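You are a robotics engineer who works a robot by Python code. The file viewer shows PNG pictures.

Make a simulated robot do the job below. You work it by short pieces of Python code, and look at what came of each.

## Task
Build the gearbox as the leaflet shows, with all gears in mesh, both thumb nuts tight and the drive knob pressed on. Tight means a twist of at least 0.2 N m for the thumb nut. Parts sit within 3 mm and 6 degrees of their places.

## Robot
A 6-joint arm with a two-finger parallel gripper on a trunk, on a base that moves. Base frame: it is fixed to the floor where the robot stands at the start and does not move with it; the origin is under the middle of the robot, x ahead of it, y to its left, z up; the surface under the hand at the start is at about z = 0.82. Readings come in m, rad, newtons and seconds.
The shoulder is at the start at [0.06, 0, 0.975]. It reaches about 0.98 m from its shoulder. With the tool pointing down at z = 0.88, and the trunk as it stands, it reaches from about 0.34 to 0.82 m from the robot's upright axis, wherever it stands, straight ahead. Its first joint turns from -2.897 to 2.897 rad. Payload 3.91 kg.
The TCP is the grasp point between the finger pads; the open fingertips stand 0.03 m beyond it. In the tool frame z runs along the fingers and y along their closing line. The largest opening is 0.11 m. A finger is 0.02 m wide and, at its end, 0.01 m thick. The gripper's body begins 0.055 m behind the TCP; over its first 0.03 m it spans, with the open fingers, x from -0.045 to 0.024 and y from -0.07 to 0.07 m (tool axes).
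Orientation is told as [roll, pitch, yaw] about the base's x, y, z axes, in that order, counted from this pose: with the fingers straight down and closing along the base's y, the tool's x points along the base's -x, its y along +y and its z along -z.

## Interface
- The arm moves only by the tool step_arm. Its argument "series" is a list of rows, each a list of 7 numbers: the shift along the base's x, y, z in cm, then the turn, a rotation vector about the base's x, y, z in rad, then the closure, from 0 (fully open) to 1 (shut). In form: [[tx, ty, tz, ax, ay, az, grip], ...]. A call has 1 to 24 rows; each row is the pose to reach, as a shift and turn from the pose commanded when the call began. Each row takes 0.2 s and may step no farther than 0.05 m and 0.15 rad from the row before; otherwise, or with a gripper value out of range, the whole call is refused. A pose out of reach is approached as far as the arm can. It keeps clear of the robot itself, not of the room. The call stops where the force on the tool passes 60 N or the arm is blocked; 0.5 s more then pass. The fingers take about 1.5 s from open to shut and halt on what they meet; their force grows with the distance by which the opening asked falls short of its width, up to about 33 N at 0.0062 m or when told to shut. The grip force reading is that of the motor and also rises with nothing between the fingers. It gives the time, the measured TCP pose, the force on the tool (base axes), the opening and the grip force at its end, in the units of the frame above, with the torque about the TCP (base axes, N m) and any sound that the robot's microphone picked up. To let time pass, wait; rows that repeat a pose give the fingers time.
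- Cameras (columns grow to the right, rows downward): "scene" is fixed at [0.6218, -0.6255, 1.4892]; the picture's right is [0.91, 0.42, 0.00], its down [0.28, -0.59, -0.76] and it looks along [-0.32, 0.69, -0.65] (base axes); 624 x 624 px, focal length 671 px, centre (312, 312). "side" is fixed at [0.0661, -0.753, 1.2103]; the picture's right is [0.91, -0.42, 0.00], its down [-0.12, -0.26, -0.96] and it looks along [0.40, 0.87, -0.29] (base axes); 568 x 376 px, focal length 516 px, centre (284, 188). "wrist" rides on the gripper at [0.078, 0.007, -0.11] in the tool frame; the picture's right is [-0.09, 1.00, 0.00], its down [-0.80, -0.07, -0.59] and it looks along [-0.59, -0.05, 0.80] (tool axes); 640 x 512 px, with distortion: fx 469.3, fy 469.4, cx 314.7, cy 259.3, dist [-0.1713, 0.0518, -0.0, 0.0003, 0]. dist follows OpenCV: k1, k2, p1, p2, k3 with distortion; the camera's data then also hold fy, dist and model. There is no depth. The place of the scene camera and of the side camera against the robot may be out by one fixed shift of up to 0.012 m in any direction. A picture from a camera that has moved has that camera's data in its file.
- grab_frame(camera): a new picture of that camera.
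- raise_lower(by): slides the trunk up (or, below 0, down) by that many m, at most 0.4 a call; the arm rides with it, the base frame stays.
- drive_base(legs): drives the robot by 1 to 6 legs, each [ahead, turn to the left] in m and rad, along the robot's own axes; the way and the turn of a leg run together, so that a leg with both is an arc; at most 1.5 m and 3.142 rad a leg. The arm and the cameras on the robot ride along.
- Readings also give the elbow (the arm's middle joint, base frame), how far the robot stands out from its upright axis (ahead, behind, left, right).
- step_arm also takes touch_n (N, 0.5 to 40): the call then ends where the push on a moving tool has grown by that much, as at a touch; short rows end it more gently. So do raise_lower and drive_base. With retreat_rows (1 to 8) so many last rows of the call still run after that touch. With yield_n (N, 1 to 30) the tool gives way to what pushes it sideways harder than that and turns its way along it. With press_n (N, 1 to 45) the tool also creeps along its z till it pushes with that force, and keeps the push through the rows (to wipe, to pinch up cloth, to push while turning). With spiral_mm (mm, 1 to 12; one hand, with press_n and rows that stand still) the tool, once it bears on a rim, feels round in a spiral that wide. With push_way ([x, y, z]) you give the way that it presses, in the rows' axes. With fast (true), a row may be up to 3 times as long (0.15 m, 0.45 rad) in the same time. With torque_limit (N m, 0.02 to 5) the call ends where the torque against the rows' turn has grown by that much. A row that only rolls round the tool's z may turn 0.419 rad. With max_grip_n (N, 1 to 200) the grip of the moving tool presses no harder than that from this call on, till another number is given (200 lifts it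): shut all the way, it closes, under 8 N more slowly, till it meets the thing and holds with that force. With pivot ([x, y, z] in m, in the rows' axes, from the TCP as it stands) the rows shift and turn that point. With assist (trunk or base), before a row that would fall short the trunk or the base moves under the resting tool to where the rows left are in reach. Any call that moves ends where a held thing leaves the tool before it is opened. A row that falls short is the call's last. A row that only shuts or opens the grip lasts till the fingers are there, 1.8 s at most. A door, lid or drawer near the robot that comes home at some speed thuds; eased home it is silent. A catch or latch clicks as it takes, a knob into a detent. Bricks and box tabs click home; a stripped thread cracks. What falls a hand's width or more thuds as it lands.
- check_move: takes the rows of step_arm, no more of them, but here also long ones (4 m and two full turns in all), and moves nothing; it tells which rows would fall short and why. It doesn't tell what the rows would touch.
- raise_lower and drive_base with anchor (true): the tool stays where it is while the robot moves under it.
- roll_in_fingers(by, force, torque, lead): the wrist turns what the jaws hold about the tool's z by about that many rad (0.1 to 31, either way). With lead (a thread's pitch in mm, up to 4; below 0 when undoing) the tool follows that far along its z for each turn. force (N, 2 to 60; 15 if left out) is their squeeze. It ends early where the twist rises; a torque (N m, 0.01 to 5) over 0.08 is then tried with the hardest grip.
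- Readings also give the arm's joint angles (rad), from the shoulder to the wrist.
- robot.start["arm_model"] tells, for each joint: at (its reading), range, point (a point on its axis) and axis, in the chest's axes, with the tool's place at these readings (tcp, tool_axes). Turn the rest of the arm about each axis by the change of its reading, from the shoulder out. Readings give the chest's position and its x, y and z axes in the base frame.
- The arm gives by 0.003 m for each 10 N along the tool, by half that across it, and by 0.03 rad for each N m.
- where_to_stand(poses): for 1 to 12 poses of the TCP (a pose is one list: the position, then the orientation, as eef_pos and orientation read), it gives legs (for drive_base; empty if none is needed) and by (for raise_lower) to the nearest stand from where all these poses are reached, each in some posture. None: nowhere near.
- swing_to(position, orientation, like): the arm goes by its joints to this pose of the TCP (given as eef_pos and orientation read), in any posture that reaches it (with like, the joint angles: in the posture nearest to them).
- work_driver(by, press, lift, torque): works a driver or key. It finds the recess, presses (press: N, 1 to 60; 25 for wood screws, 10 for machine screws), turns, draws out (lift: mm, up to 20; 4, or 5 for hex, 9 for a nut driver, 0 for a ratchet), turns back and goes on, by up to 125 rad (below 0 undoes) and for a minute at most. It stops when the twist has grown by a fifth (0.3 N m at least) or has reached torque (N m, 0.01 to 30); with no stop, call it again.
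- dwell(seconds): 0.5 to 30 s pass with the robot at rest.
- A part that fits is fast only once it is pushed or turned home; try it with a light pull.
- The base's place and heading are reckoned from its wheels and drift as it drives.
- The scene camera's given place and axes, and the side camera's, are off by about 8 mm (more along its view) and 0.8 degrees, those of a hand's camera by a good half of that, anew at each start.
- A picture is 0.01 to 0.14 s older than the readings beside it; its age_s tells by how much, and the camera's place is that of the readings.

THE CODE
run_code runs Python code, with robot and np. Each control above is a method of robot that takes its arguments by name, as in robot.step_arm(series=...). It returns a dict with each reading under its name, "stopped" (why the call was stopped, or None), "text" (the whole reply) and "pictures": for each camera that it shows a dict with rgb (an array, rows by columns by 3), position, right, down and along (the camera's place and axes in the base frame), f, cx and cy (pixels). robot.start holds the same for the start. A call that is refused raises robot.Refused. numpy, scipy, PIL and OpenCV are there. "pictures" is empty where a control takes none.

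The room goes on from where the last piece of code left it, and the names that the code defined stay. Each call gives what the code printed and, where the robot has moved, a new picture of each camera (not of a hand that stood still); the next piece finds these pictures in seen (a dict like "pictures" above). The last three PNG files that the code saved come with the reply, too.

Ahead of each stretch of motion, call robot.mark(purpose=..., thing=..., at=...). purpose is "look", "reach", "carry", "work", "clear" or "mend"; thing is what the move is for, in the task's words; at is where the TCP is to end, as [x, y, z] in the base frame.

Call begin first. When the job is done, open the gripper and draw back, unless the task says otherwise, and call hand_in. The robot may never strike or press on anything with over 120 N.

Request:
begin()

```text
The code runs in /workdir/runs/start0.
time_s: 0.0
eef_pos: [0.3483, -0.234, 1.1476]
orientation: [0.001, 0.0, -0.001]
contact_force: [0.2, -0.6, 0.2]
moment: [0.04, -0.05, 0.0]
width: 0.1099
gripper_force: 0.0
joint angles: [0.684, -0.096, 0.0, 1.834, 0.0, 1.403, -0.684]
elbow: [0.0604, 0.0042, 1.3779]
trunk travel left (down, up): [-0.4, 0.21]
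robot x, y, heading: [-0.0007, -0.002, -0.0]
stands out: [0.402, 0.26, 0.263, 0.304]
chest position: [-0.0009, -0.0001, 0.9751]
chest axes: [[1.0, 0.0001, 0.0], [-0.0001, 1.0, 0.0], [0.0, 0.0, 1.0]]
at 0 s; pictures: scene, wrist, side
```

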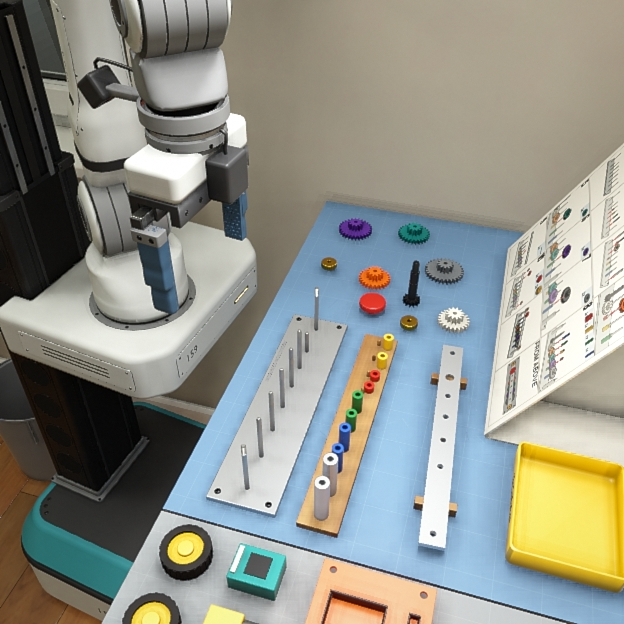

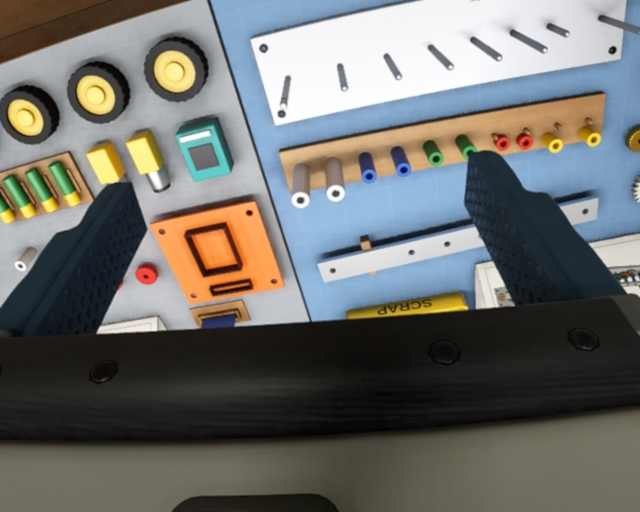

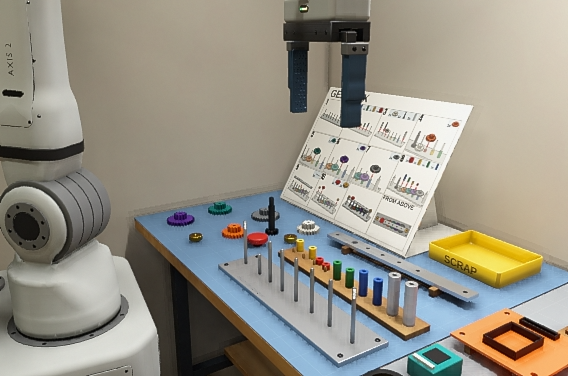

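```python
import cv2, json
from PIL import Image
print(robot.start.keys())
for k,v in robot.start.items():
    if k not in('pictures','text'): print(k,v)
for c,p in robot.start['pictures'].items():
    print(c,{k:(v if k!='rgb' else v.shape) for k,v in p.items()})
def crop(rgb,box,s,name):
    x0,y0,x1,y1=box
    im=cv2.resize(np.ascontiguousarray(rgb[y0:y1,x0:x1]),None,fx=s,fy=s,interpolation=cv2.INTER_CUBIC)
    Image.fromarray(im).save(name)
P=robot.start['pictures']
crop(P['side']['rgb'],(270,75,490,265),5,'a.png')
crop(P['scene']['rgb'],(470,130,624,450),4,'b.png')
crop(P['scene']['rgb'],(190,200,490,560),3.5,'c.png')
```

```text
dict_keys(['stopped', 'text', 'time_s', 'eef_pos', 'orientation', 'contact_force', 'moment', 'width', 'gripper_force', 'joint angles', 'elbow', 'trunk travel left (down, up)', 'robot x, y, heading', 'stands out', 'chest position', 'chest axes', 'pictures', 'arm_model'])
stopped None
time_s 0.0
eef_pos [0.3483, -0.234, 1.1476]
orientation [0.001, 0.0, -0.001]
contact_force [0.2, -0.6, 0.2]
moment [0.04, -0.05, 0.0]
width 0.1099
gripper_force 0.0
joint angles [0.684, -0.096, 0.0, 1.834, 0.0, 1.403, -0.684]
elbow [0.0604, 0.0042, 1.3779]
trunk travel left (down, up) [-0.4, 0.21]
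robot x, y, heading [-0.0007, -0.002, -0.0]
stands out [0.402, 0.26, 0.263, 0.304]
chest position [-0.0009, -0.0001, 0.9751]
chest axes [[1.0, 0.0001, 0.0], [-0.0001, 1.0, 0.0], [0.0, 0.0, 1.0]]
arm_model {'at': [0.68347, -0.09634, 0.0, 1.83382, -0.00017, 1.40412, -0.68347], 'range': [[-2.86234, 2.86234], [-1.46608, 2.05949], [0.0, 0.0], [0.03491, 2.56563], [-2.86234, 2.86234], [-2.00713, 2.00713], [-3.00197, 3.00197]], 'point': [[0.06, 0.0, -0.1598], [0.06, 0.0, 0.0002], [0.051, 0.0073, 0.1196], [0.0593, 0.0005, 0.4019], [0.1547, -0.0772, 0.4196], [0.3471, -0.2338, 0.3778], [0.3471, -0.2338, 0.3078]], 'axis': [[0.0, 0.0, -1.0], [0.6315, 0.7754, 0.0], [0.0, 0.0, 0.0], [0.6315, 0.7754, 0.0], [0.7647, -0.6227, -0.1659], [0.6315, 0.7754, -0.0001], [0.0, -0.0001, -1.0]], 'slides': [False, False, False, False, False, False, False], 'tcp': [0.3471, -0.2339, 0.1728], 'tool_axes': [[-1.0, 0.0, 0.0], [0.0, 1.0, -0.0001], [0.0, -0.0001, -1.0]]}
scene {'position': array([ 0.6218, -0.6255,  1.4892]), 'right': array([0.9061, 0.4231, 0.    ]), 'down': array([ 0.276, -0.591, -0.758]), 'along': array([-0.3207,  0.6868, -0.6523]), 'f': 671.3, 'cx': 312.0, 'cy': 312.0, 'age_s': 0.084, 'rgb': (624, 624, 3)}
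wrist {'position': array([ 0.2694, -0.2273,  1.2573]), 'right': array([ 8.700e-02,  9.962e-01, -1.000e-04]), 'down': array([ 0.8019, -0.07  ,  0.5933]), 'along': array([ 0.591 , -0.0517, -0.8049]), 'f': 469.3, 'cx': 314.7, 'cy': 259.3, 'fy': 469.4, 'dist': array([-0.1713,  0.0518, -0.    ,  0.0003,  0.    ]), 'model': 'radial', 'age_s': 0.053, 'rgb': (512, 640, 3)}
side {'position': array([ 0.0661, -0.753 ,  1.2103]), 'right': array([ 0.9062, -0.4228,  0.    ]), 'down': array([-0.1215, -0.2604, -0.9578]), 'along': array([ 0.4049,  0.868 , -0.2874]), 'f': 516.5, 'cx': 284.0, 'cy': 188.0, 'age_s': 0.04, 'rgb': (376, 568, 3)}
at 0 s; pictures: a.png, b.png, c.png
```

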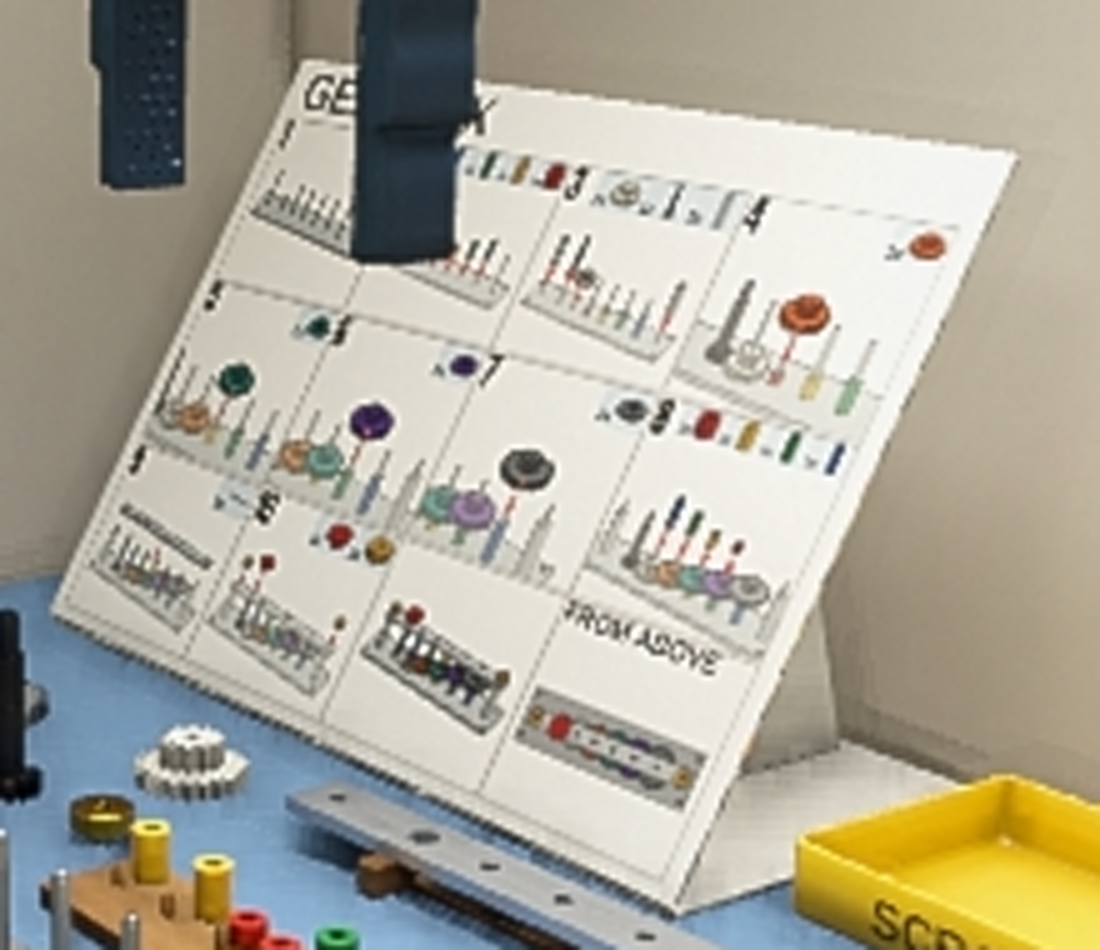

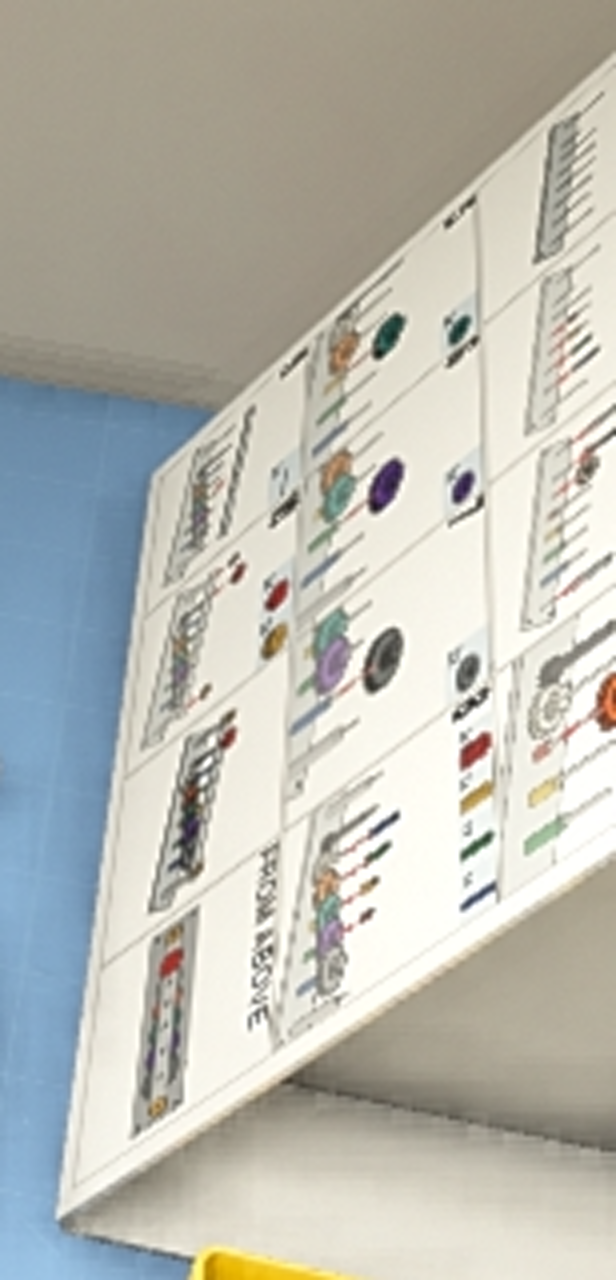

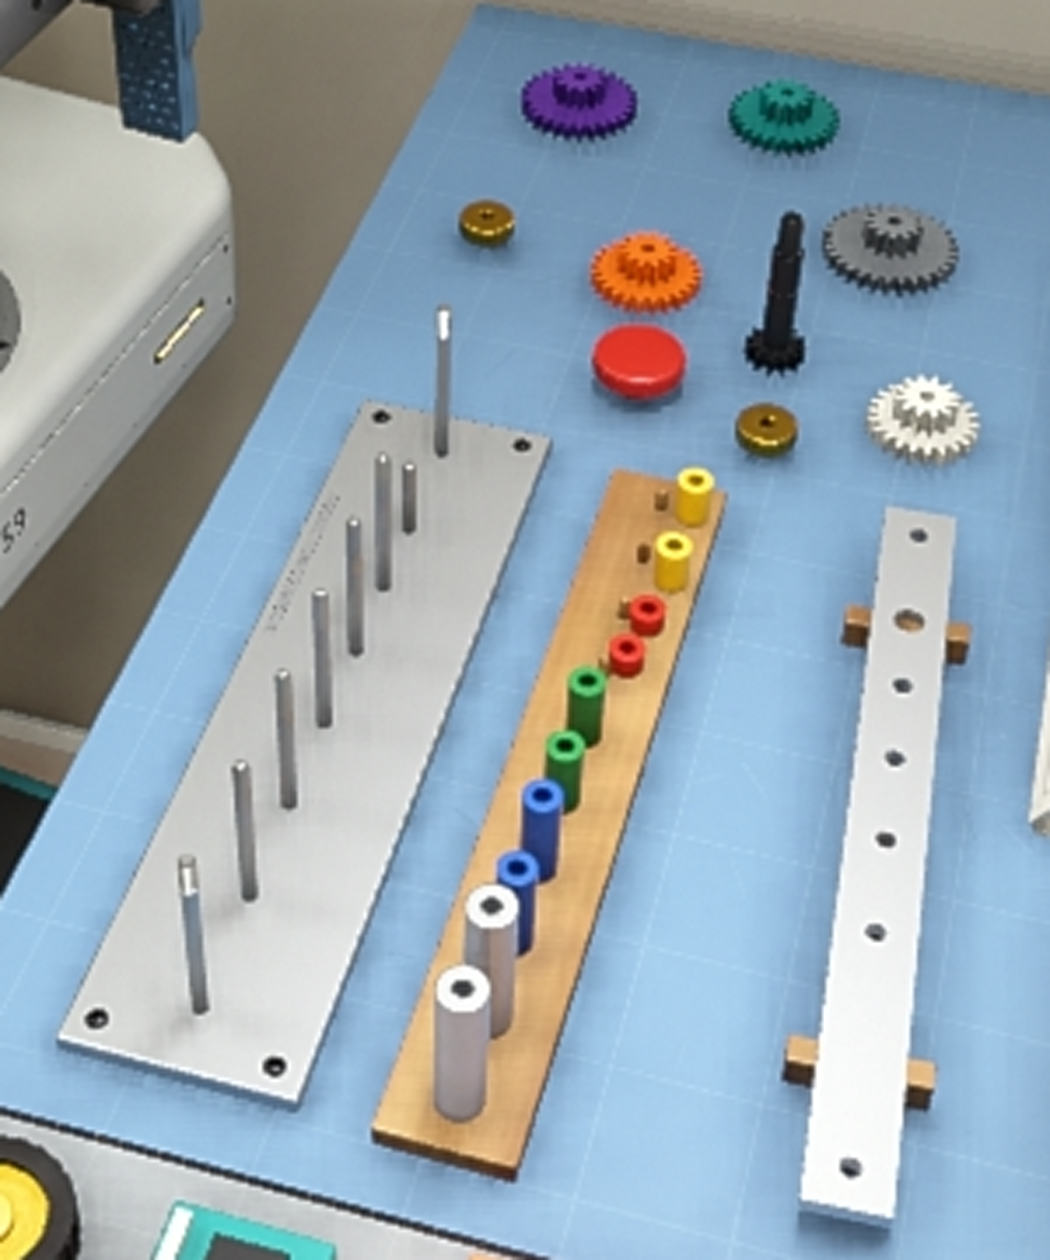

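```python
from scipy.optimize import least_squares
from scipy.spatial.transform import Rotation as Rot
np.set_printoptions(precision=4,suppress=True,linewidth=160)
def Rcam(p): return np.array([p['right'],p['down'],p['along']],float)
def proj(p,X):
    X=np.atleast_2d(X).astype(float)
    c=(X-np.array(p['position']))@Rcam(p).T
    x=c[:,0]/c[:,2];y=c[:,1]/c[:,2]
    if 'dist' in p:
        k1,k2,p1,p2,k3=p['dist'];r2=x*x+y*y
        d=1+k1*r2+k2*r2*r2+k3*r2**3
        x,y=x*d+2*p1*x*y+p2*(r2+2*x*x), y*d+p1*(r2+2*y*y)+2*p2*x*y
    return np.stack([p['f']*x+p['cx'],p.get('fy',p['f'])*y+p['cy']],1)
def ray(p,uv):
    u,v=uv
    x=(u-p['cx'])/p['f'];y=(v-p['cy'])/p.get('fy',p['f'])
    if 'dist' in p:
        k1,k2,p1,p2,k3=p['dist'];x0,y0=x,y
        for i in range(30):
            r2=x*x+y*y;d=1+k1*r2+k2*r2*r2+k3*r2**3
            x,y=(x0-2*p1*x*y-p2*(r2+2*x*x))/d,(y0-p1*(r2+2*y*y)-2*p2*x*y)/d
    d=Rcam(p).T@np.array([x,y,1.]);return d/np.linalg.norm(d)
def onz(p,uv,z):
    d=ray(p,uv);o=np.array(p['position']);return o+d*(z-o[2])/d[2]
def tri(obs):
    A=np.zeros((3,3));b=np.zeros(3)
    for p,uv in obs:
        d=ray(p,uv);M=np.eye(3)-np.outer(d,d);A+=M;b+=M@np.array(p['position'])
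    X=np.linalg.solve(A,b)
    return X,[np.round(proj(p,X)[0]-uv,1) for p,uv in obs]
def gridcrop(rgb,box,s,name,step=10,pts=None):
    x0,y0,x1,y1=box
    im=cv2.resize(np.ascontiguousarray(rgb[y0:y1,x0:x1]),None,fx=s,fy=s,interpolation=cv2.INTER_CUBIC)
    for x in range((x0//step+1)*step,x1,step):
        X=int((x-x0+.5)*s);cv2.line(im,(X,0),(X,8),(255,0,0),1)
        if x%(2*step)==0: cv2.putText(im,str(x),(X-14,20),0,.42,(255,0,0),1)
    for y in range((y0//step+1)*step,y1,step):
        Y=int((y-y0+.5)*s);cv2.line(im,(0,Y),(8,Y),(255,0,0),1)
        if y%(2*step)==0: cv2.putText(im,str(y),(10,Y+4),0,.42,(255,0,0),1)
    if pts is not None:
        for u,v in pts: cv2.drawMarker(im,(int((u-x0+.5)*s),int((v-y0+.5)*s)),(255,0,255),cv2.MARKER_CROSS,9,1)
    Image.fromarray(im).save(name)
S0=P['scene'];D0=P['side'];W0=P['wrist']
gridcrop(D0['rgb'],(150,190,480,376),4,'a.png')
gridcrop(W0['rgb'],(240,0,640,320),3.5,'b.png')
print('leaflet BL',tri([(S0,(508,247.5)),(D0,(280,197))]))
print('leaflet BR',tri([(S0,(485,435)),(D0,(405.5,257.5))]))
for n,a,b in [('purple',(355,222),(180,213)),('teal',(414,226),(220,203)),('knob',(372,301),(258,236)),('white',(454.5,313),(309,222)),('shaft',(416,262),(271,197))]:
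    print(n,tri([(S0,a),(D0,b)]))
```

```text
leaflet BL (array([0.5389, 0.3031, 0.8531]), [array([1.7, 8.8]), array([-3.7, -4.9])])
leaflet BR (array([ 0.5987, -0.0858,  0.8468]), [array([ 1.7, 13.1]), array([-6.3, -6.5])])
purple (array([0.2921, 0.257 , 0.8634]), [array([1.7, 7.2]), array([-3.5, -4.8])])
teal (array([0.3864, 0.2826, 0.8651]), [array([1.7, 7.9]), array([-3.6, -4.9])])
knob (array([0.3917, 0.0771, 0.8616]), [array([1.7, 8.9]), array([-4.3, -5.6])])
white (array([0.5074, 0.097 , 0.8646]), [array([1.7, 9.6]), array([-4.4, -5.4])])
shaft (array([0.4378, 0.1201, 0.9178]), [array([1.8, 8.5]), array([-3.8, -5. ])])
at 0 s; pictures: a.png, b.png
```

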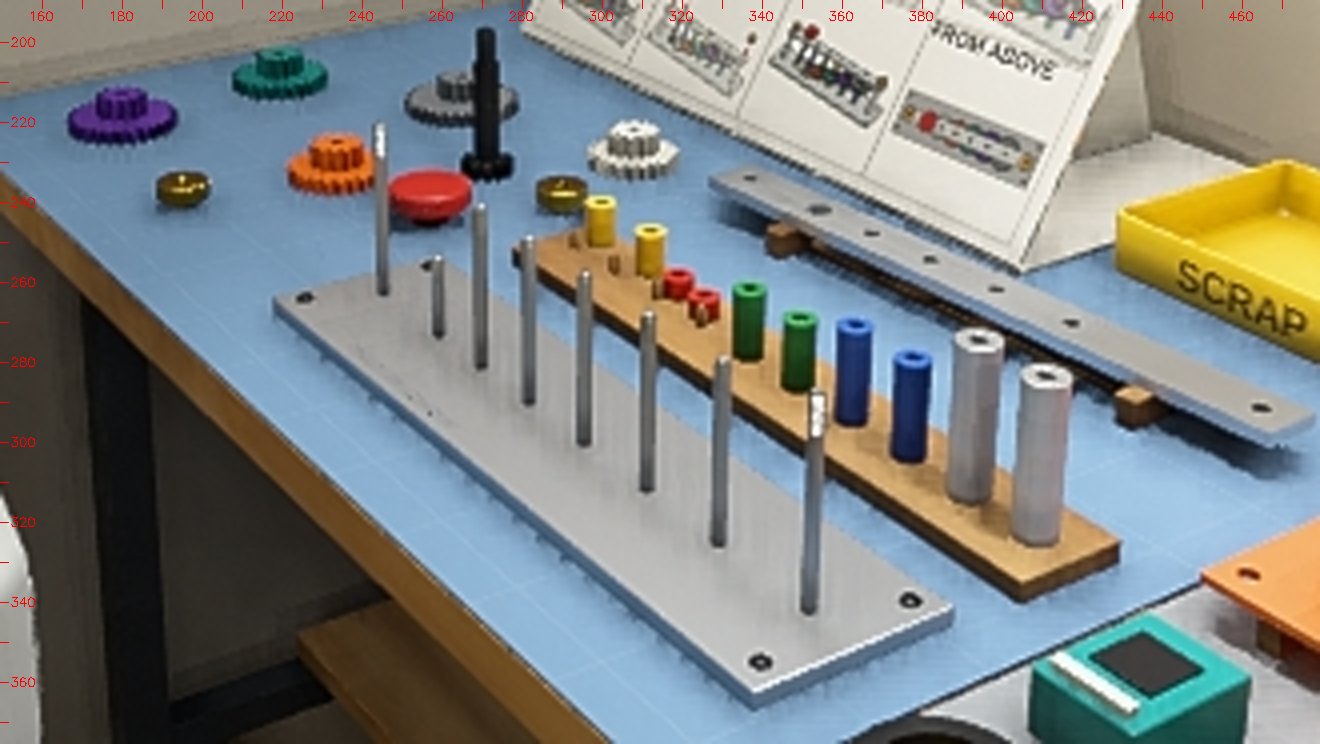

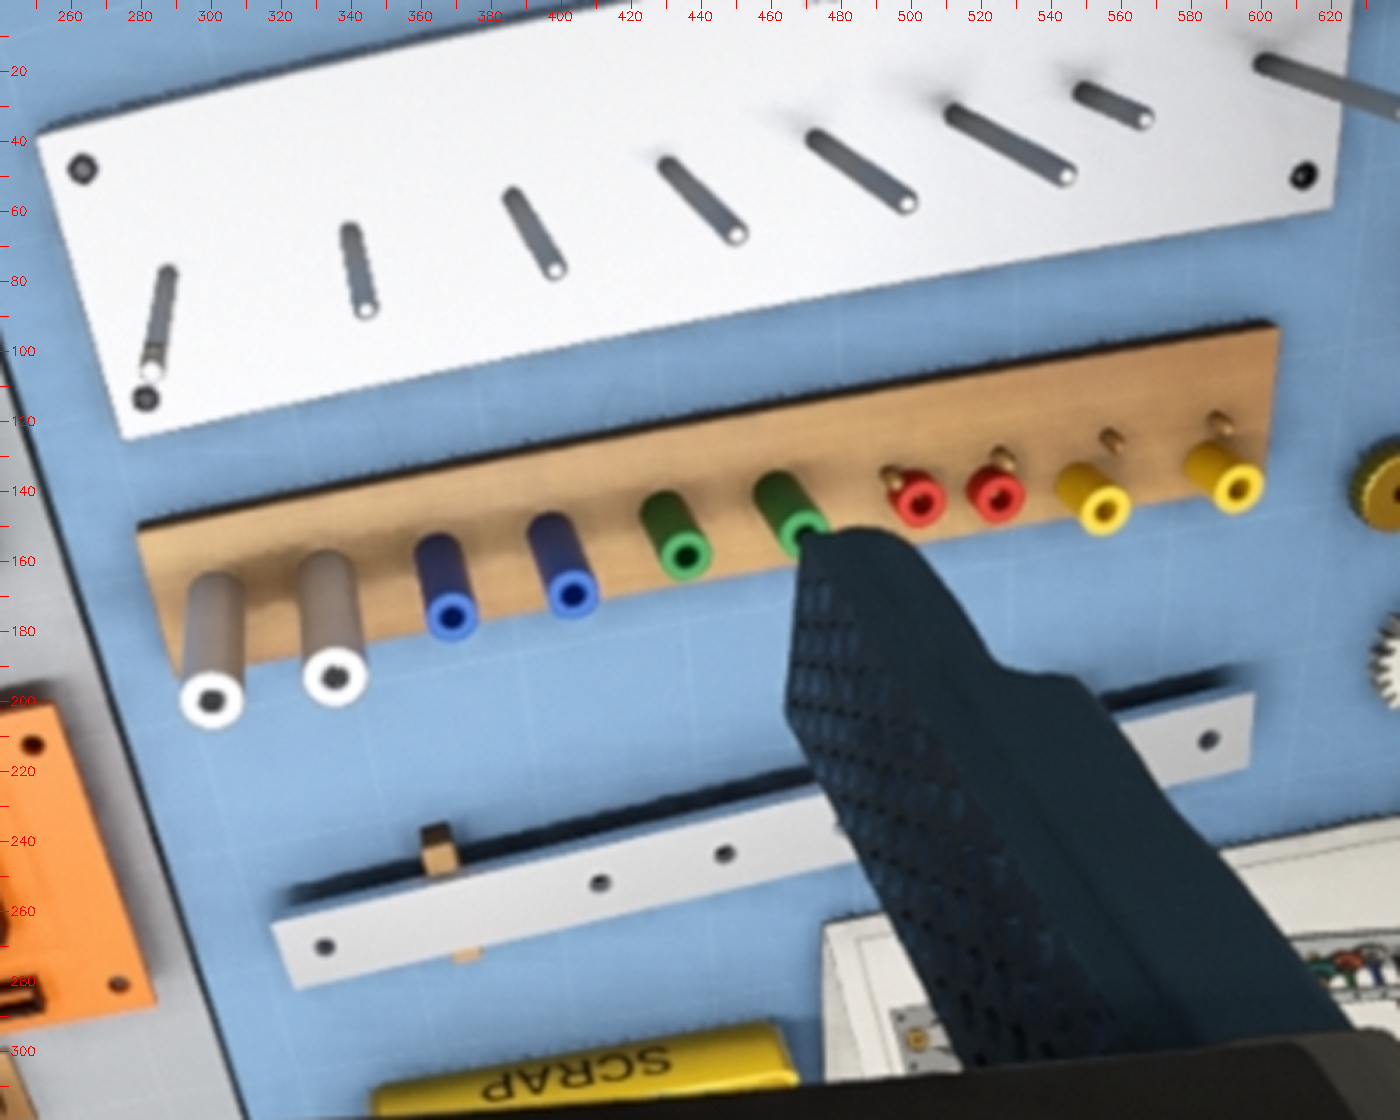

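```python
def grab(c):
    r=robot.grab_frame(camera=c); return r['pictures'][c]
def avg(c,n=8):
    fs=[grab(c) for i in range(n)]
    p=dict(fs[0]); a=np.mean([f['rgb'].astype(np.float32) for f in fs],0)
    p['rgb']=np.clip(a+.5,0,255).astype(np.uint8); p['f32']=a
    p['noise']=float(np.std(fs[0]['rgb'].astype(float)-fs[-1]['rgb'].astype(float))/1.414)
    return p
r=robot.grab_frame(camera='side'); print(r.keys(), r['text'])
S0=avg('scene');D0=avg('side');W0=avg('wrist')
print(S0['noise'],D0['noise'],W0['noise'])
def rect(p,q,name,W=1400,H=1040):
    M=cv2.getPerspectiveTransform(np.float32(q),np.float32([[0,0],[W,0],[W,H],[0,H]]))
    im=cv2.warpPerspective(p['rgb'],M,(W,H),flags=cv2.INTER_LANCZOS4)
    Image.fromarray(im).save(name)
rect(D0,[(330,86.5),(473.5,105),(405,257.5),(279.7,197)],'a.png')
gridcrop(S0['rgb'],(195,275,375,525),5,'b.png')
gridcrop(S0['rgb'],(300,320,490,560),5,'c.png')
```

```text
dict_keys(['stopped', 'text', 'taken', 'pictures']) taken
0.766137077609381 0.7645025010819323 1.9025396720255088
at 0 s; pictures: a.png, b.png, c.png
```

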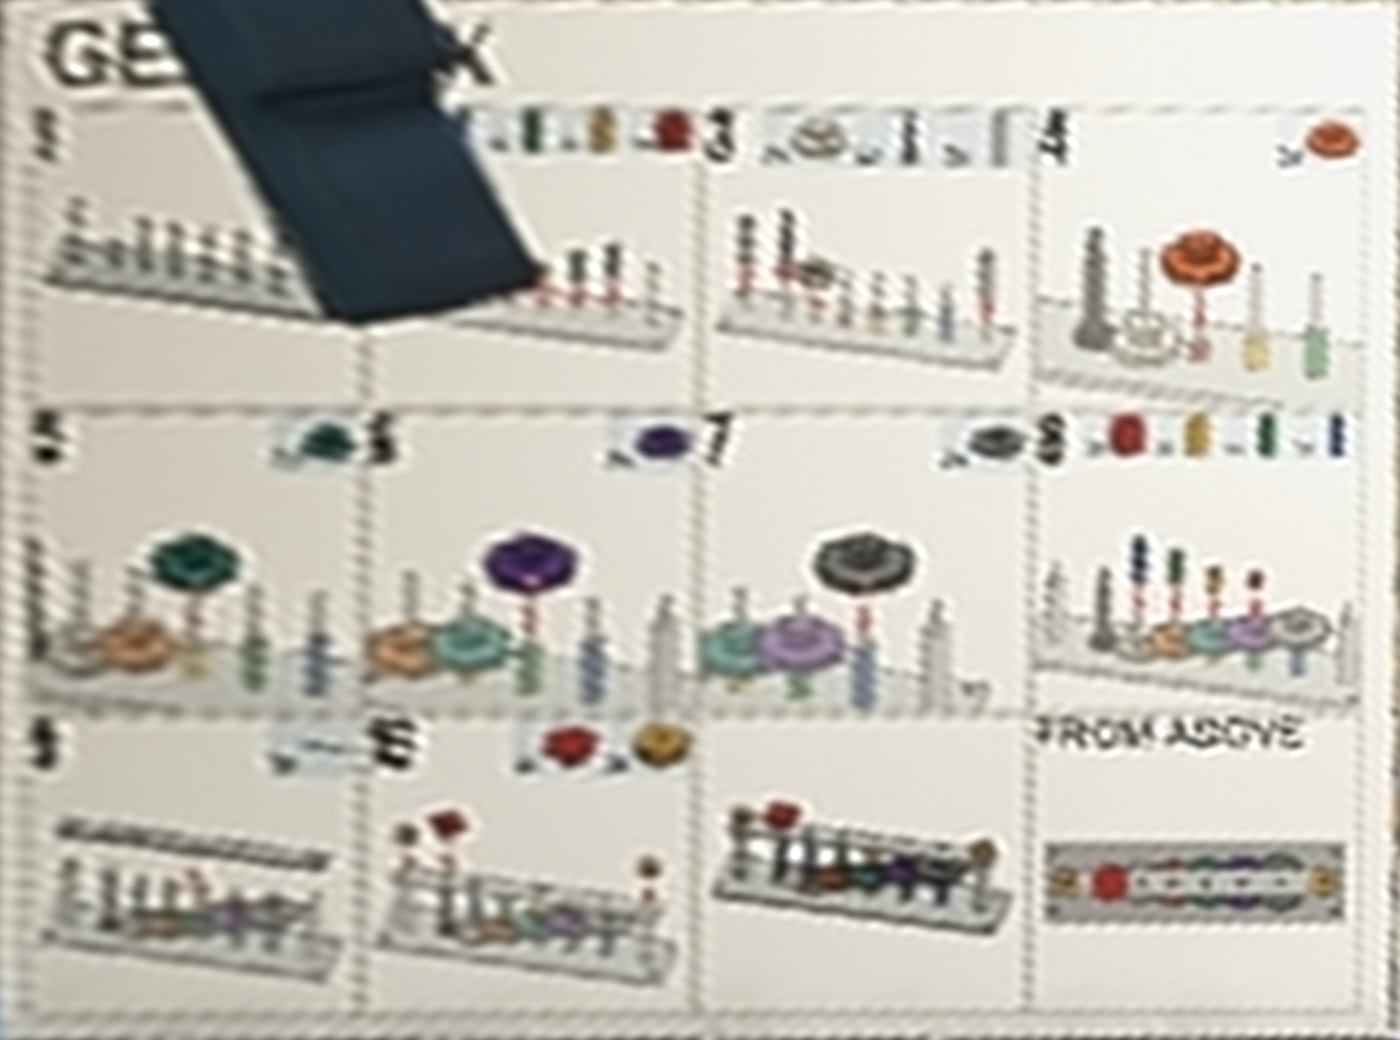

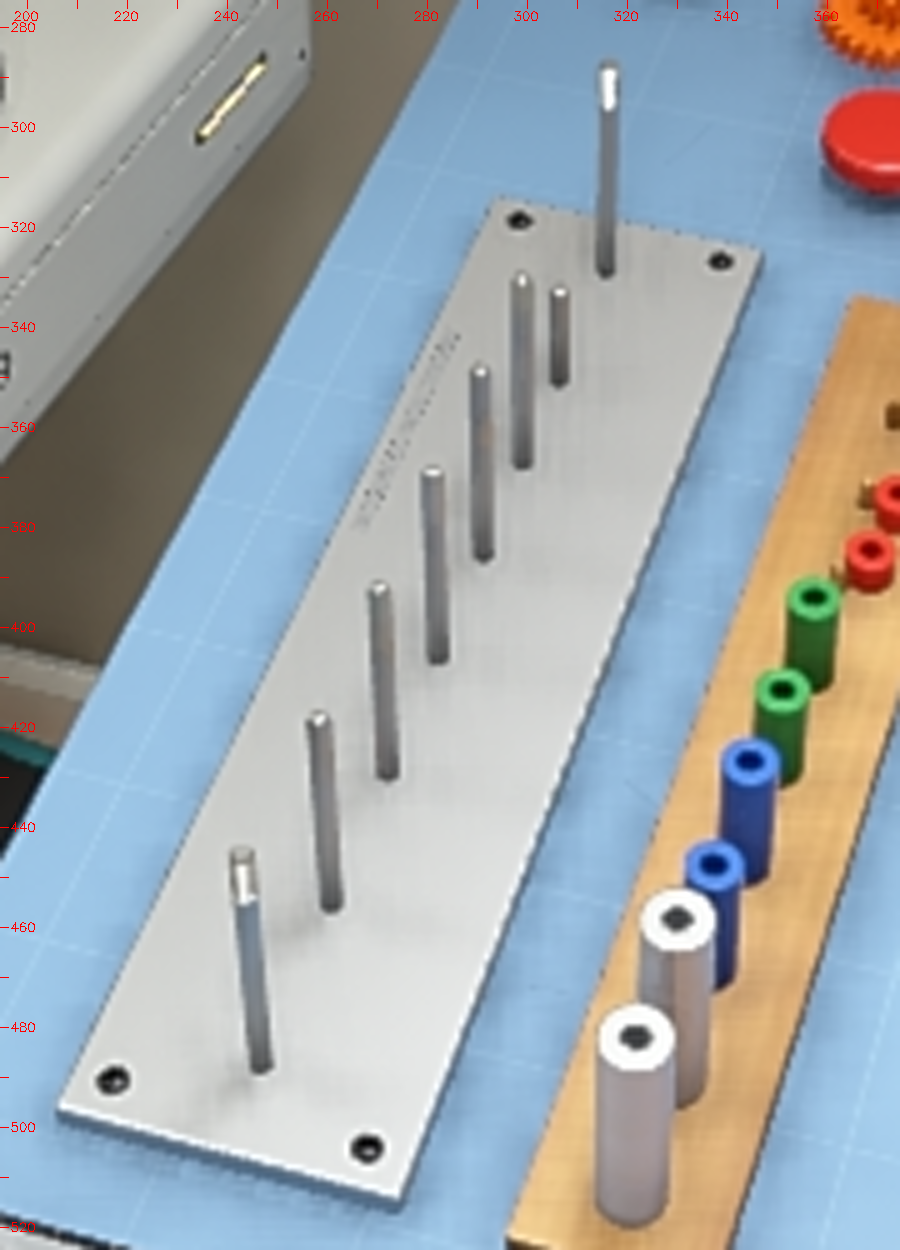

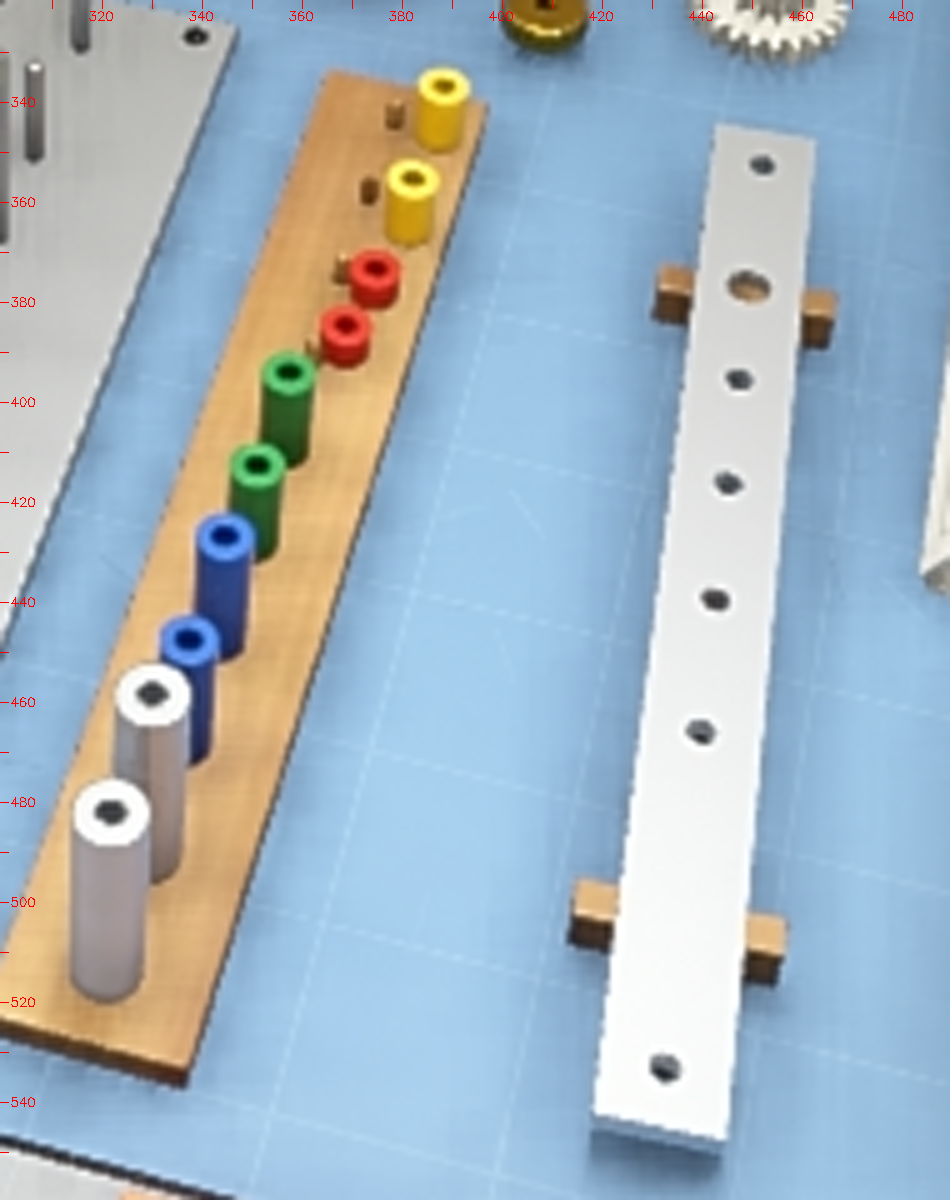

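```python
def enh(p,box,s,lo,hi):
    x0,y0,x1,y1=box
    a=p['f32'][y0:y1,x0:x1] if 'f32' in p else p['rgb'][y0:y1,x0:x1].astype(np.float32)
    a=np.clip((a-lo)/(hi-lo)*255,0,255).astype(np.uint8)
    return cv2.resize(a,None,fx=s,fy=s,interpolation=cv2.INTER_CUBIC)
def hcat(ims,name):
    H=max(i.shape[0] for i in ims)
    Image.fromarray(np.hstack([np.pad(i,((0,H-i.shape[0]),(0,4),(0,0))) for i in ims])).save(name)
def vcat(ims,name):
    Wd=max(i.shape[1] for i in ims)
    Image.fromarray(np.vstack([np.pad(i,((0,4),(0,Wd-i.shape[1]),(0,0))) for i in ims])).save(name)
vcat([enh(W0,(310,225,470,290),8,150,255),enh(D0,(400,255,490,305),12,100,220)],'a.png')
hcat([enh(S0,(405,450,470,555),10,200,255)],'b.png')
gridcrop(D0['rgb'],(210,210,400,372),7,'c.png')
```

```text
at 0 s; pictures: a.png, b.png, c.png
```

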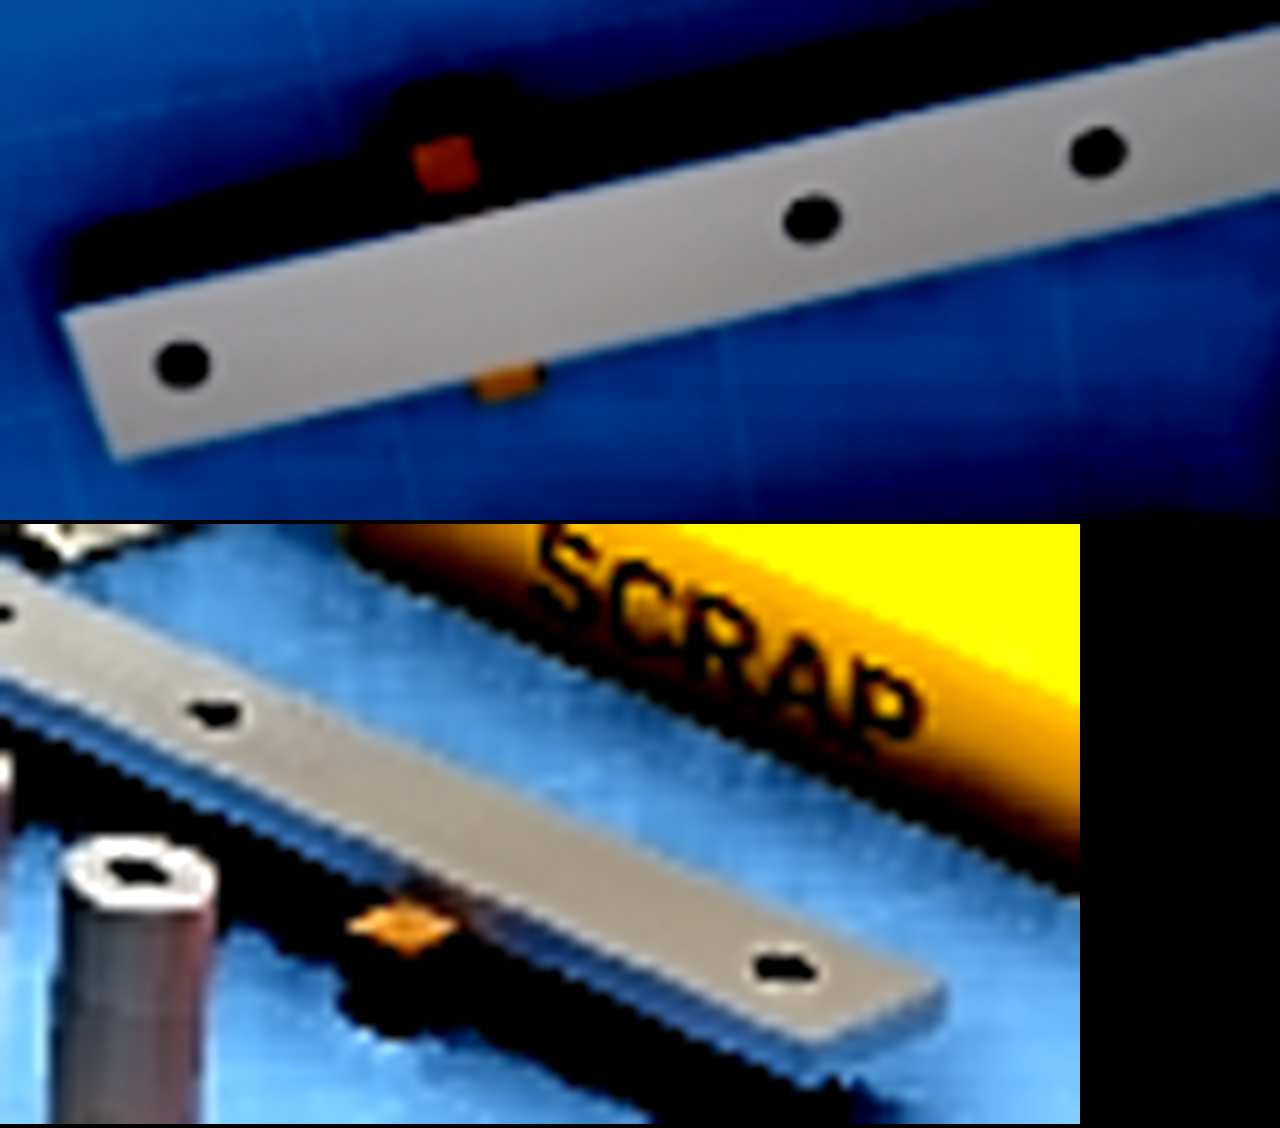

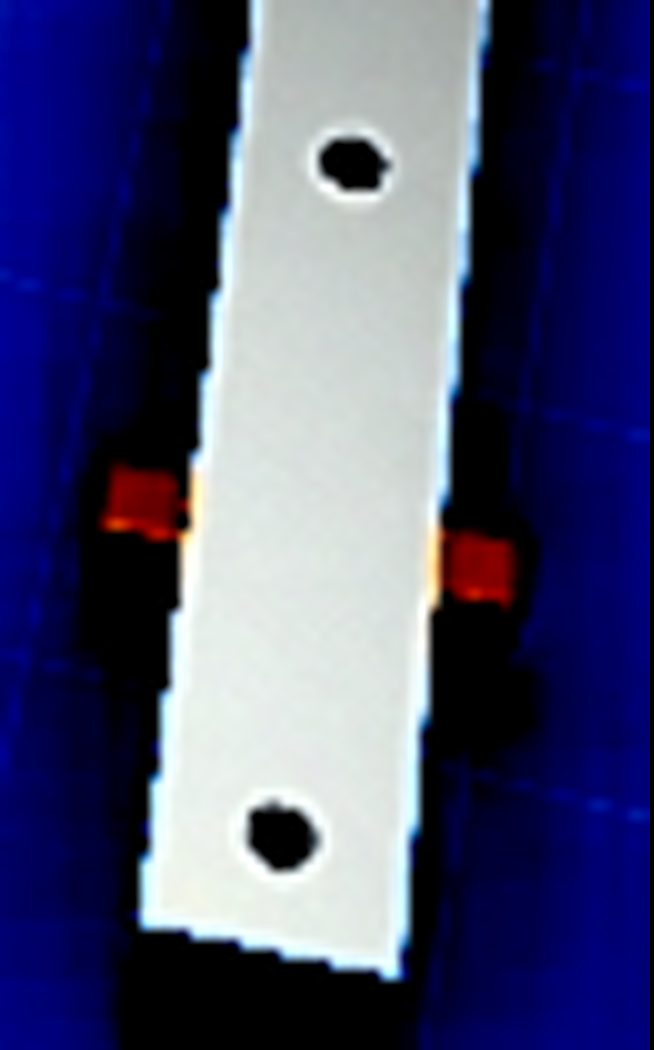

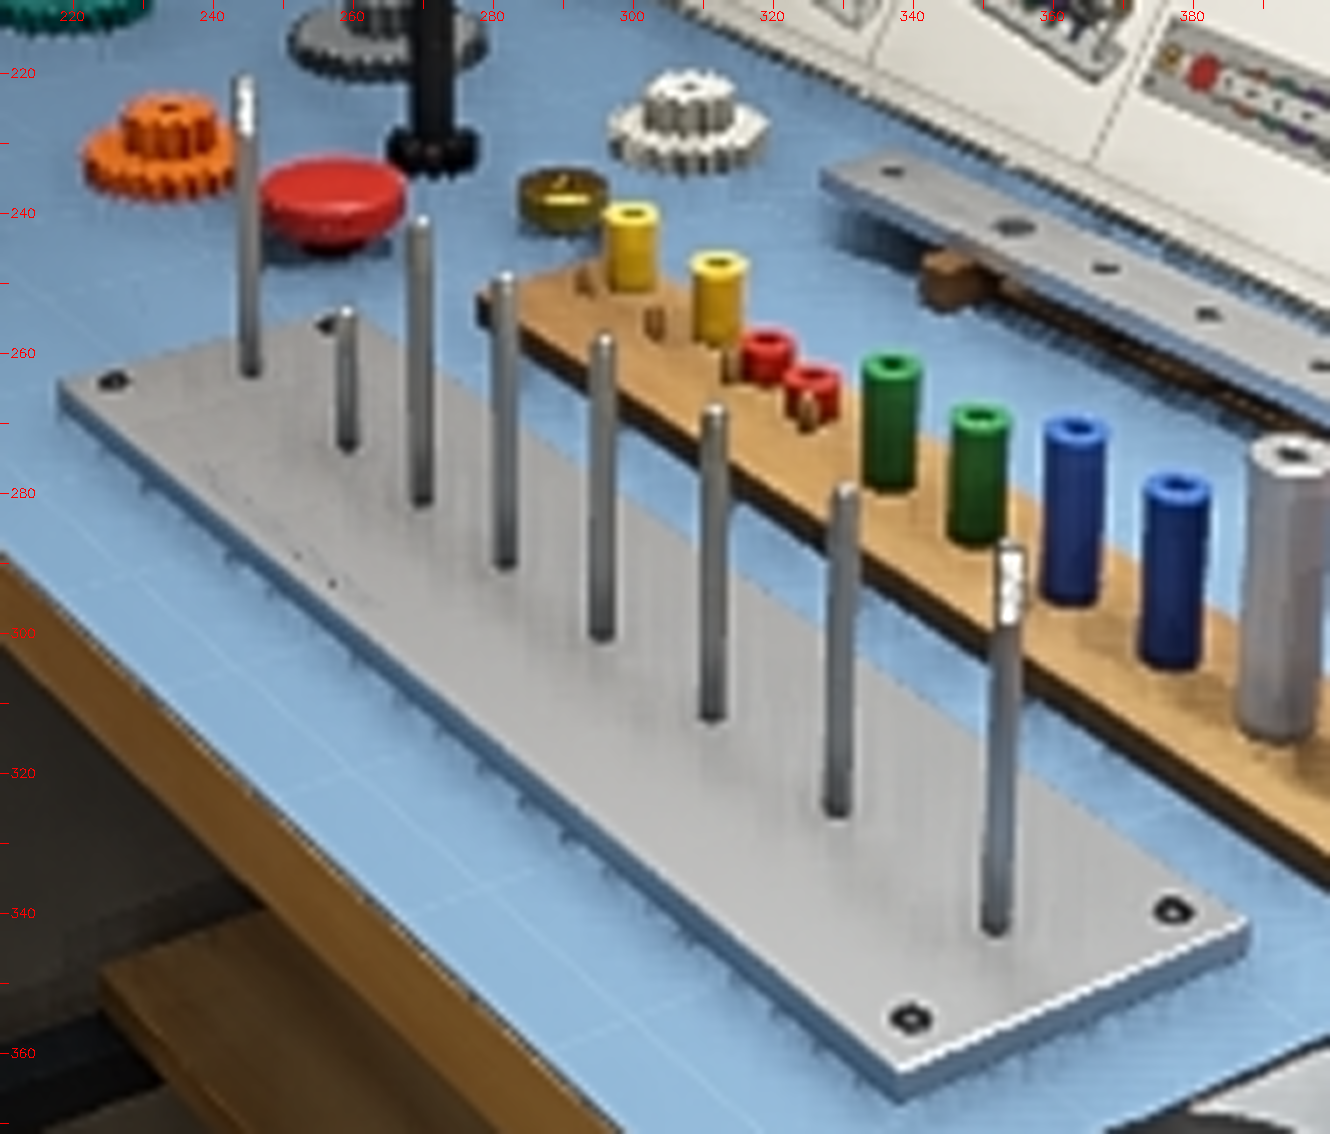

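```python
def blob(p,uv,r=4,dark=True,ch=None):
    a=p['f32'] if 'f32' in p else p['rgb'].astype(np.float32)
    g=a.mean(2) if ch is None else a[:,:,ch]
    if not dark: g=-g
    u,v=uv
    for it in range(5):
        x0=int(round(u))-int(r)-2;y0=int(round(v))-int(r)-2;n=2*int(r)+5
        w=g[y0:y0+n,x0:x0+n];Y,X=np.mgrid[y0:y0+n,x0:x0+n]
        d=np.hypot(X-u,Y-v);ring=w[(d>r-.7)&(d<r+.7)]
        bg=np.median(ring);lo=w[d<r].min();th=bg-.25*(bg-lo)
        m=np.clip((th-w)/(.5*(bg-lo)+1e-6),0,1)*(d<r)
        u,v=(m*X).sum()/m.sum(),(m*Y).sum()/m.sum()
    return np.array([u,v])
def cp(x0,y0,s): return lambda X,Y: np.array([x0+X/s-.5,y0+Y/s-.5])
def Rtool(o): return Rot.from_euler('xyz',o).as_matrix()@np.diag([-1.,1,-1])
PICS={'S0':S0,'D0':D0,'W0':W0}
OBS=[]
def ob(pic,name,uv,sig=.4): OBS.append((pic,name,np.array(uv,float),sig))
sb=cp(195,275,5);sc=cp(300,320,5);dc=cp(210,210,7);da=cp(150,190,4);wb=cp(240,0,3.5)
for n,q in dict(sA=(519,220),sB=(721,261),sC=(113,1080),sD=(367,1148)).items(): ob('S0',n,sb(*q))
for n,q in dict(sA=(114,381),sC=(911,1019),sD=(1173,911)).items(): ob('D0',n,dc(*q))
for n,q in dict(sB=(1304,176),sC=(83,169),sD=(146,399)).items(): ob('W0',n,wb(*q))
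for n,q in dict(p1=(609,66),p2=(560,290),p3=(522,277),p4=(481,370),p5=(432,471),p6=(379,587),p7=(318,717),p8=(242,854)).items(): ob('S0',n,sb(*q),.6)
for n,q in dict(p1=(244,76),p2=(346,309),p3=(420,218),p4=(505,274),p5=(604,336),p6=(716,407),p7=(846,485),p8=(1012,544)).items(): ob('D0',n,dc(*q),.6)
for n,q in dict(p2=(1145,119),p3=(1067,176),p4=(908,203),p5=(737,235),p6=(555,271),p7=(366,310),p8=(151,371)).items(): ob('W0',n,wb(*q),.6)
for n,q in dict(y1=(444,86),y2=(413,178),r1=(376,268),r2=(346,325),g1=(290,372),g2=(258,465),b1=(225,536),b2=(189,639),s1=(152,693),s2=(111,811),h1=(762,165),h2=(748,286),h3=(739,379),h4=(728,483),h5=(715,600),h6=(700,732),h8=(665,1067)).items(): ob('S0',n,sc(*q))
for n,q in dict(y1=(633,213),y2=(719,263),r1=(768,340),r2=(815,374),g1=(892,363),g2=(981,415),b1=(1078,427),b2=(1178,486),s1=(1292,455),h1=(892,172),h2=(1014,227),h3=(1105,268),h4=(1208,314)).items(): ob('D0',n,dc(*q))
for n,q in dict(s2=(1046,376),h5=(996,289),h6=(1072,323),h8=(1261,408)).items(): ob('D0',n,da(*q))
for n,q in dict(y1=(1238,489),y2=(1105,511),r1=(999,498),r2=(921,503),g2=(686,555),b1=(573,594),b2=(452,617),s1=(335,678),s2=(212,701),h1=(1209,740),h5=(725,853),h6=(600,883),h8=(325,946)).items(): ob('W0',n,wb(*q))
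def corr(p,c):
    q=dict(p);R=Rcam(p)
    q['position']=np.array(p['position'])+R.T@c[:3]
    R2=Rot.from_rotvec(c[3:6]).as_matrix()@R
    q['right'],q['down'],q['along']=R2
    return q
CAL={'S':np.zeros(6),'D':np.zeros(6),'W':np.zeros(6)};PT={}
def cam(pid): return corr(PICS[pid],CAL[pid[0]])
def BA(extra=None,verbose=True):
    names=sorted({o[1] for o in OBS if sum(1 for q in OBS if q[1]==o[1])>=2})
    for n in names:
        if n not in PT: PT[n]=tri([(cam(o[0]),o[2]) for o in OBS if o[1]==n])[0]
    ix={n:i for i,n in enumerate(names)}
    by={}
    for o in OBS:
        if o[1] in ix: by.setdefault(o[0],[]).append(o)
    wp=[k for k in by if k[0]=='W']
    def un(x): return {'S':x[:6],'D':x[6:12],'W':x[12:18]},x[18:18+3*len(names)].reshape(-1,3),x[18+3*len(names):].reshape(-1,6)
    def res(x,split=False):
        C,X,E=un(x);r=[];d={}
        for k,os_ in by.items():
            c=C[k[0]]+(E[wp.index(k)] if k[0]=='W' else 0)
            e=proj(corr(PICS[k],c),X[[ix[o[1]] for o in os_]])-np.array([o[2] for o in os_])
            d[k]=e;r.append((e/np.array([o[3] for o in os_])[:,None]).ravel())
        if split: return d
        for k in 'SD': r+= [C[k][:3]/.011,C[k][3:]/.012]
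        r+=[C['W'][:3]/.003,C['W'][3:]/.006,(E[:,:3]/.00015).ravel(),(E[:,3:]/.0005).ravel()]
        if extra: r.append(extra(C,{n:X[i] for n,i in ix.items()}))
        return np.concatenate(r)
    x0=np.concatenate([CAL['S'],CAL['D'],CAL['W']]+[PT[n] for n in names]+[np.zeros(6*len(wp))])
    s=least_squares(res,x0,x_scale=.001,loss='soft_l1',f_scale=2.)
    C,X,E=un(s.x);CAL.update({k:v.copy() for k,v in C.items()})
    for n in names: PT[n]=X[ix[n]].copy()
    sd=np.sqrt(np.diag(np.linalg.inv(s.jac.T@s.jac)))
    if verbose:
        for k,e in res(s.x,True).items(): print(k,'rms',np.sqrt((e**2).mean()).round(2),[(o[1],tuple(np.round(q,1))) for o,q in zip(by[k],e) if np.abs(q).max()>2.5*o[3]])
        print({k:v for k,v in CAL.items()});print('sdW',sd[12:18]);print('E',E*1000)
        for n in names: print(n,PT[n],(sd[18+3*ix[n]:21+3*ix[n]]*1000).round(1))
def flat(C,X):
    r=[]
    for g in (['sA','sB','sC','sD'],['h1','h2','h3','h4','h5','h6','h8']):
        z=np.array([X[n][2] for n in g]);r+=list((z-z.mean())/.0002)
    return np.array(r)
BA(flat)
```

```text
S0 rms 0.1 []
D0 rms 0.1 []
W0 rms 0.09 []
{'S': array([ 0.0023,  0.0105, -0.0069,  0.0019, -0.0073, -0.0035]), 'D': array([-0.0065, -0.0064,  0.0085,  0.0034,  0.0066, -0.0019]), 'W': array([-0.0002, -0.0003, -0.0002,  0.0019, -0.0016,  0.0008])}
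sdW [0.0029 0.0029 0.0028 0.0047 0.0047 0.0044]
E [[-0.0004 -0.0008 -0.0004  0.0131 -0.0112  0.0056]]
b1 [ 0.456  -0.1642  0.8784] [4.4 4.  6.8]
b2 [ 0.46   -0.1951  0.8784] [4.4 3.7 6.8]
g1 [ 0.448  -0.1021  0.8685] [4.4 4.7 7. ]
g2 [ 0.4519 -0.1331  0.8684] [4.4 4.3 7. ]
h1 [0.531  0.0387 0.8489] [5.5 6.6 7.3]
h2 [ 0.54   -0.0073  0.8489] [5.5 6.  7.3]
h3 [ 0.5468 -0.0397  0.8489] [5.5 5.6 7.3]
h4 [ 0.5538 -0.0741  0.8489] [5.6 5.2 7.3]
h5 [ 0.561  -0.1105  0.8489] [5.6 4.7 7.3]
h6 [ 0.5689 -0.1489  0.8489] [5.7 4.4 7.3]
h8 [ 0.5863 -0.2347  0.8489] [5.9 3.8 7.3]
p1 [0.3389 0.0152 0.9144] [3.7 6.2 6.4]
p2 [ 0.3454 -0.0304  0.8721] [3.7 5.5 7. ]
p3 [ 0.3502 -0.0635  0.9062] [3.6 5.  6.5]
p4 [ 0.3551 -0.0978  0.9053] [3.6 4.5 6.5]
p5 [ 0.3603 -0.1347  0.9057] [3.6 4.1 6.4]
p6 [ 0.3658 -0.1735  0.9056] [3.6 3.8 6.4]
p7 [ 0.3714 -0.2141  0.906 ] [3.6 3.5 6.4]
p8 [ 0.3782 -0.2604  0.9146] [3.6 3.3 6.3]
r1 [ 0.4492 -0.0421  0.849 ] [4.5 5.4 7.3]
r2 [ 0.4494 -0.0644  0.8493] [4.4 5.1 7.3]
s1 [ 0.4641 -0.2261  0.8985] [4.4 3.5 6.5]
s2 [ 0.4682 -0.257   0.8985] [4.4 3.4 6.5]
sA [0.3065 0.0247 0.8385] [3.8 6.4 7.4]
sB [0.3669 0.0332 0.8385] [4.  6.5 7.4]
sC [ 0.3496 -0.2783  0.8385] [3.6 3.4 7.4]
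sD [ 0.4096 -0.27    0.8385] [4.  3.4 7.4]
y1 [0.4448 0.0216 0.8588] [4.5 6.3 7.2]
y2 [ 0.4496 -0.0161  0.8591] [4.5 5.8 7.1]
at 0 s; pictures: none, as the robot has not moved
```

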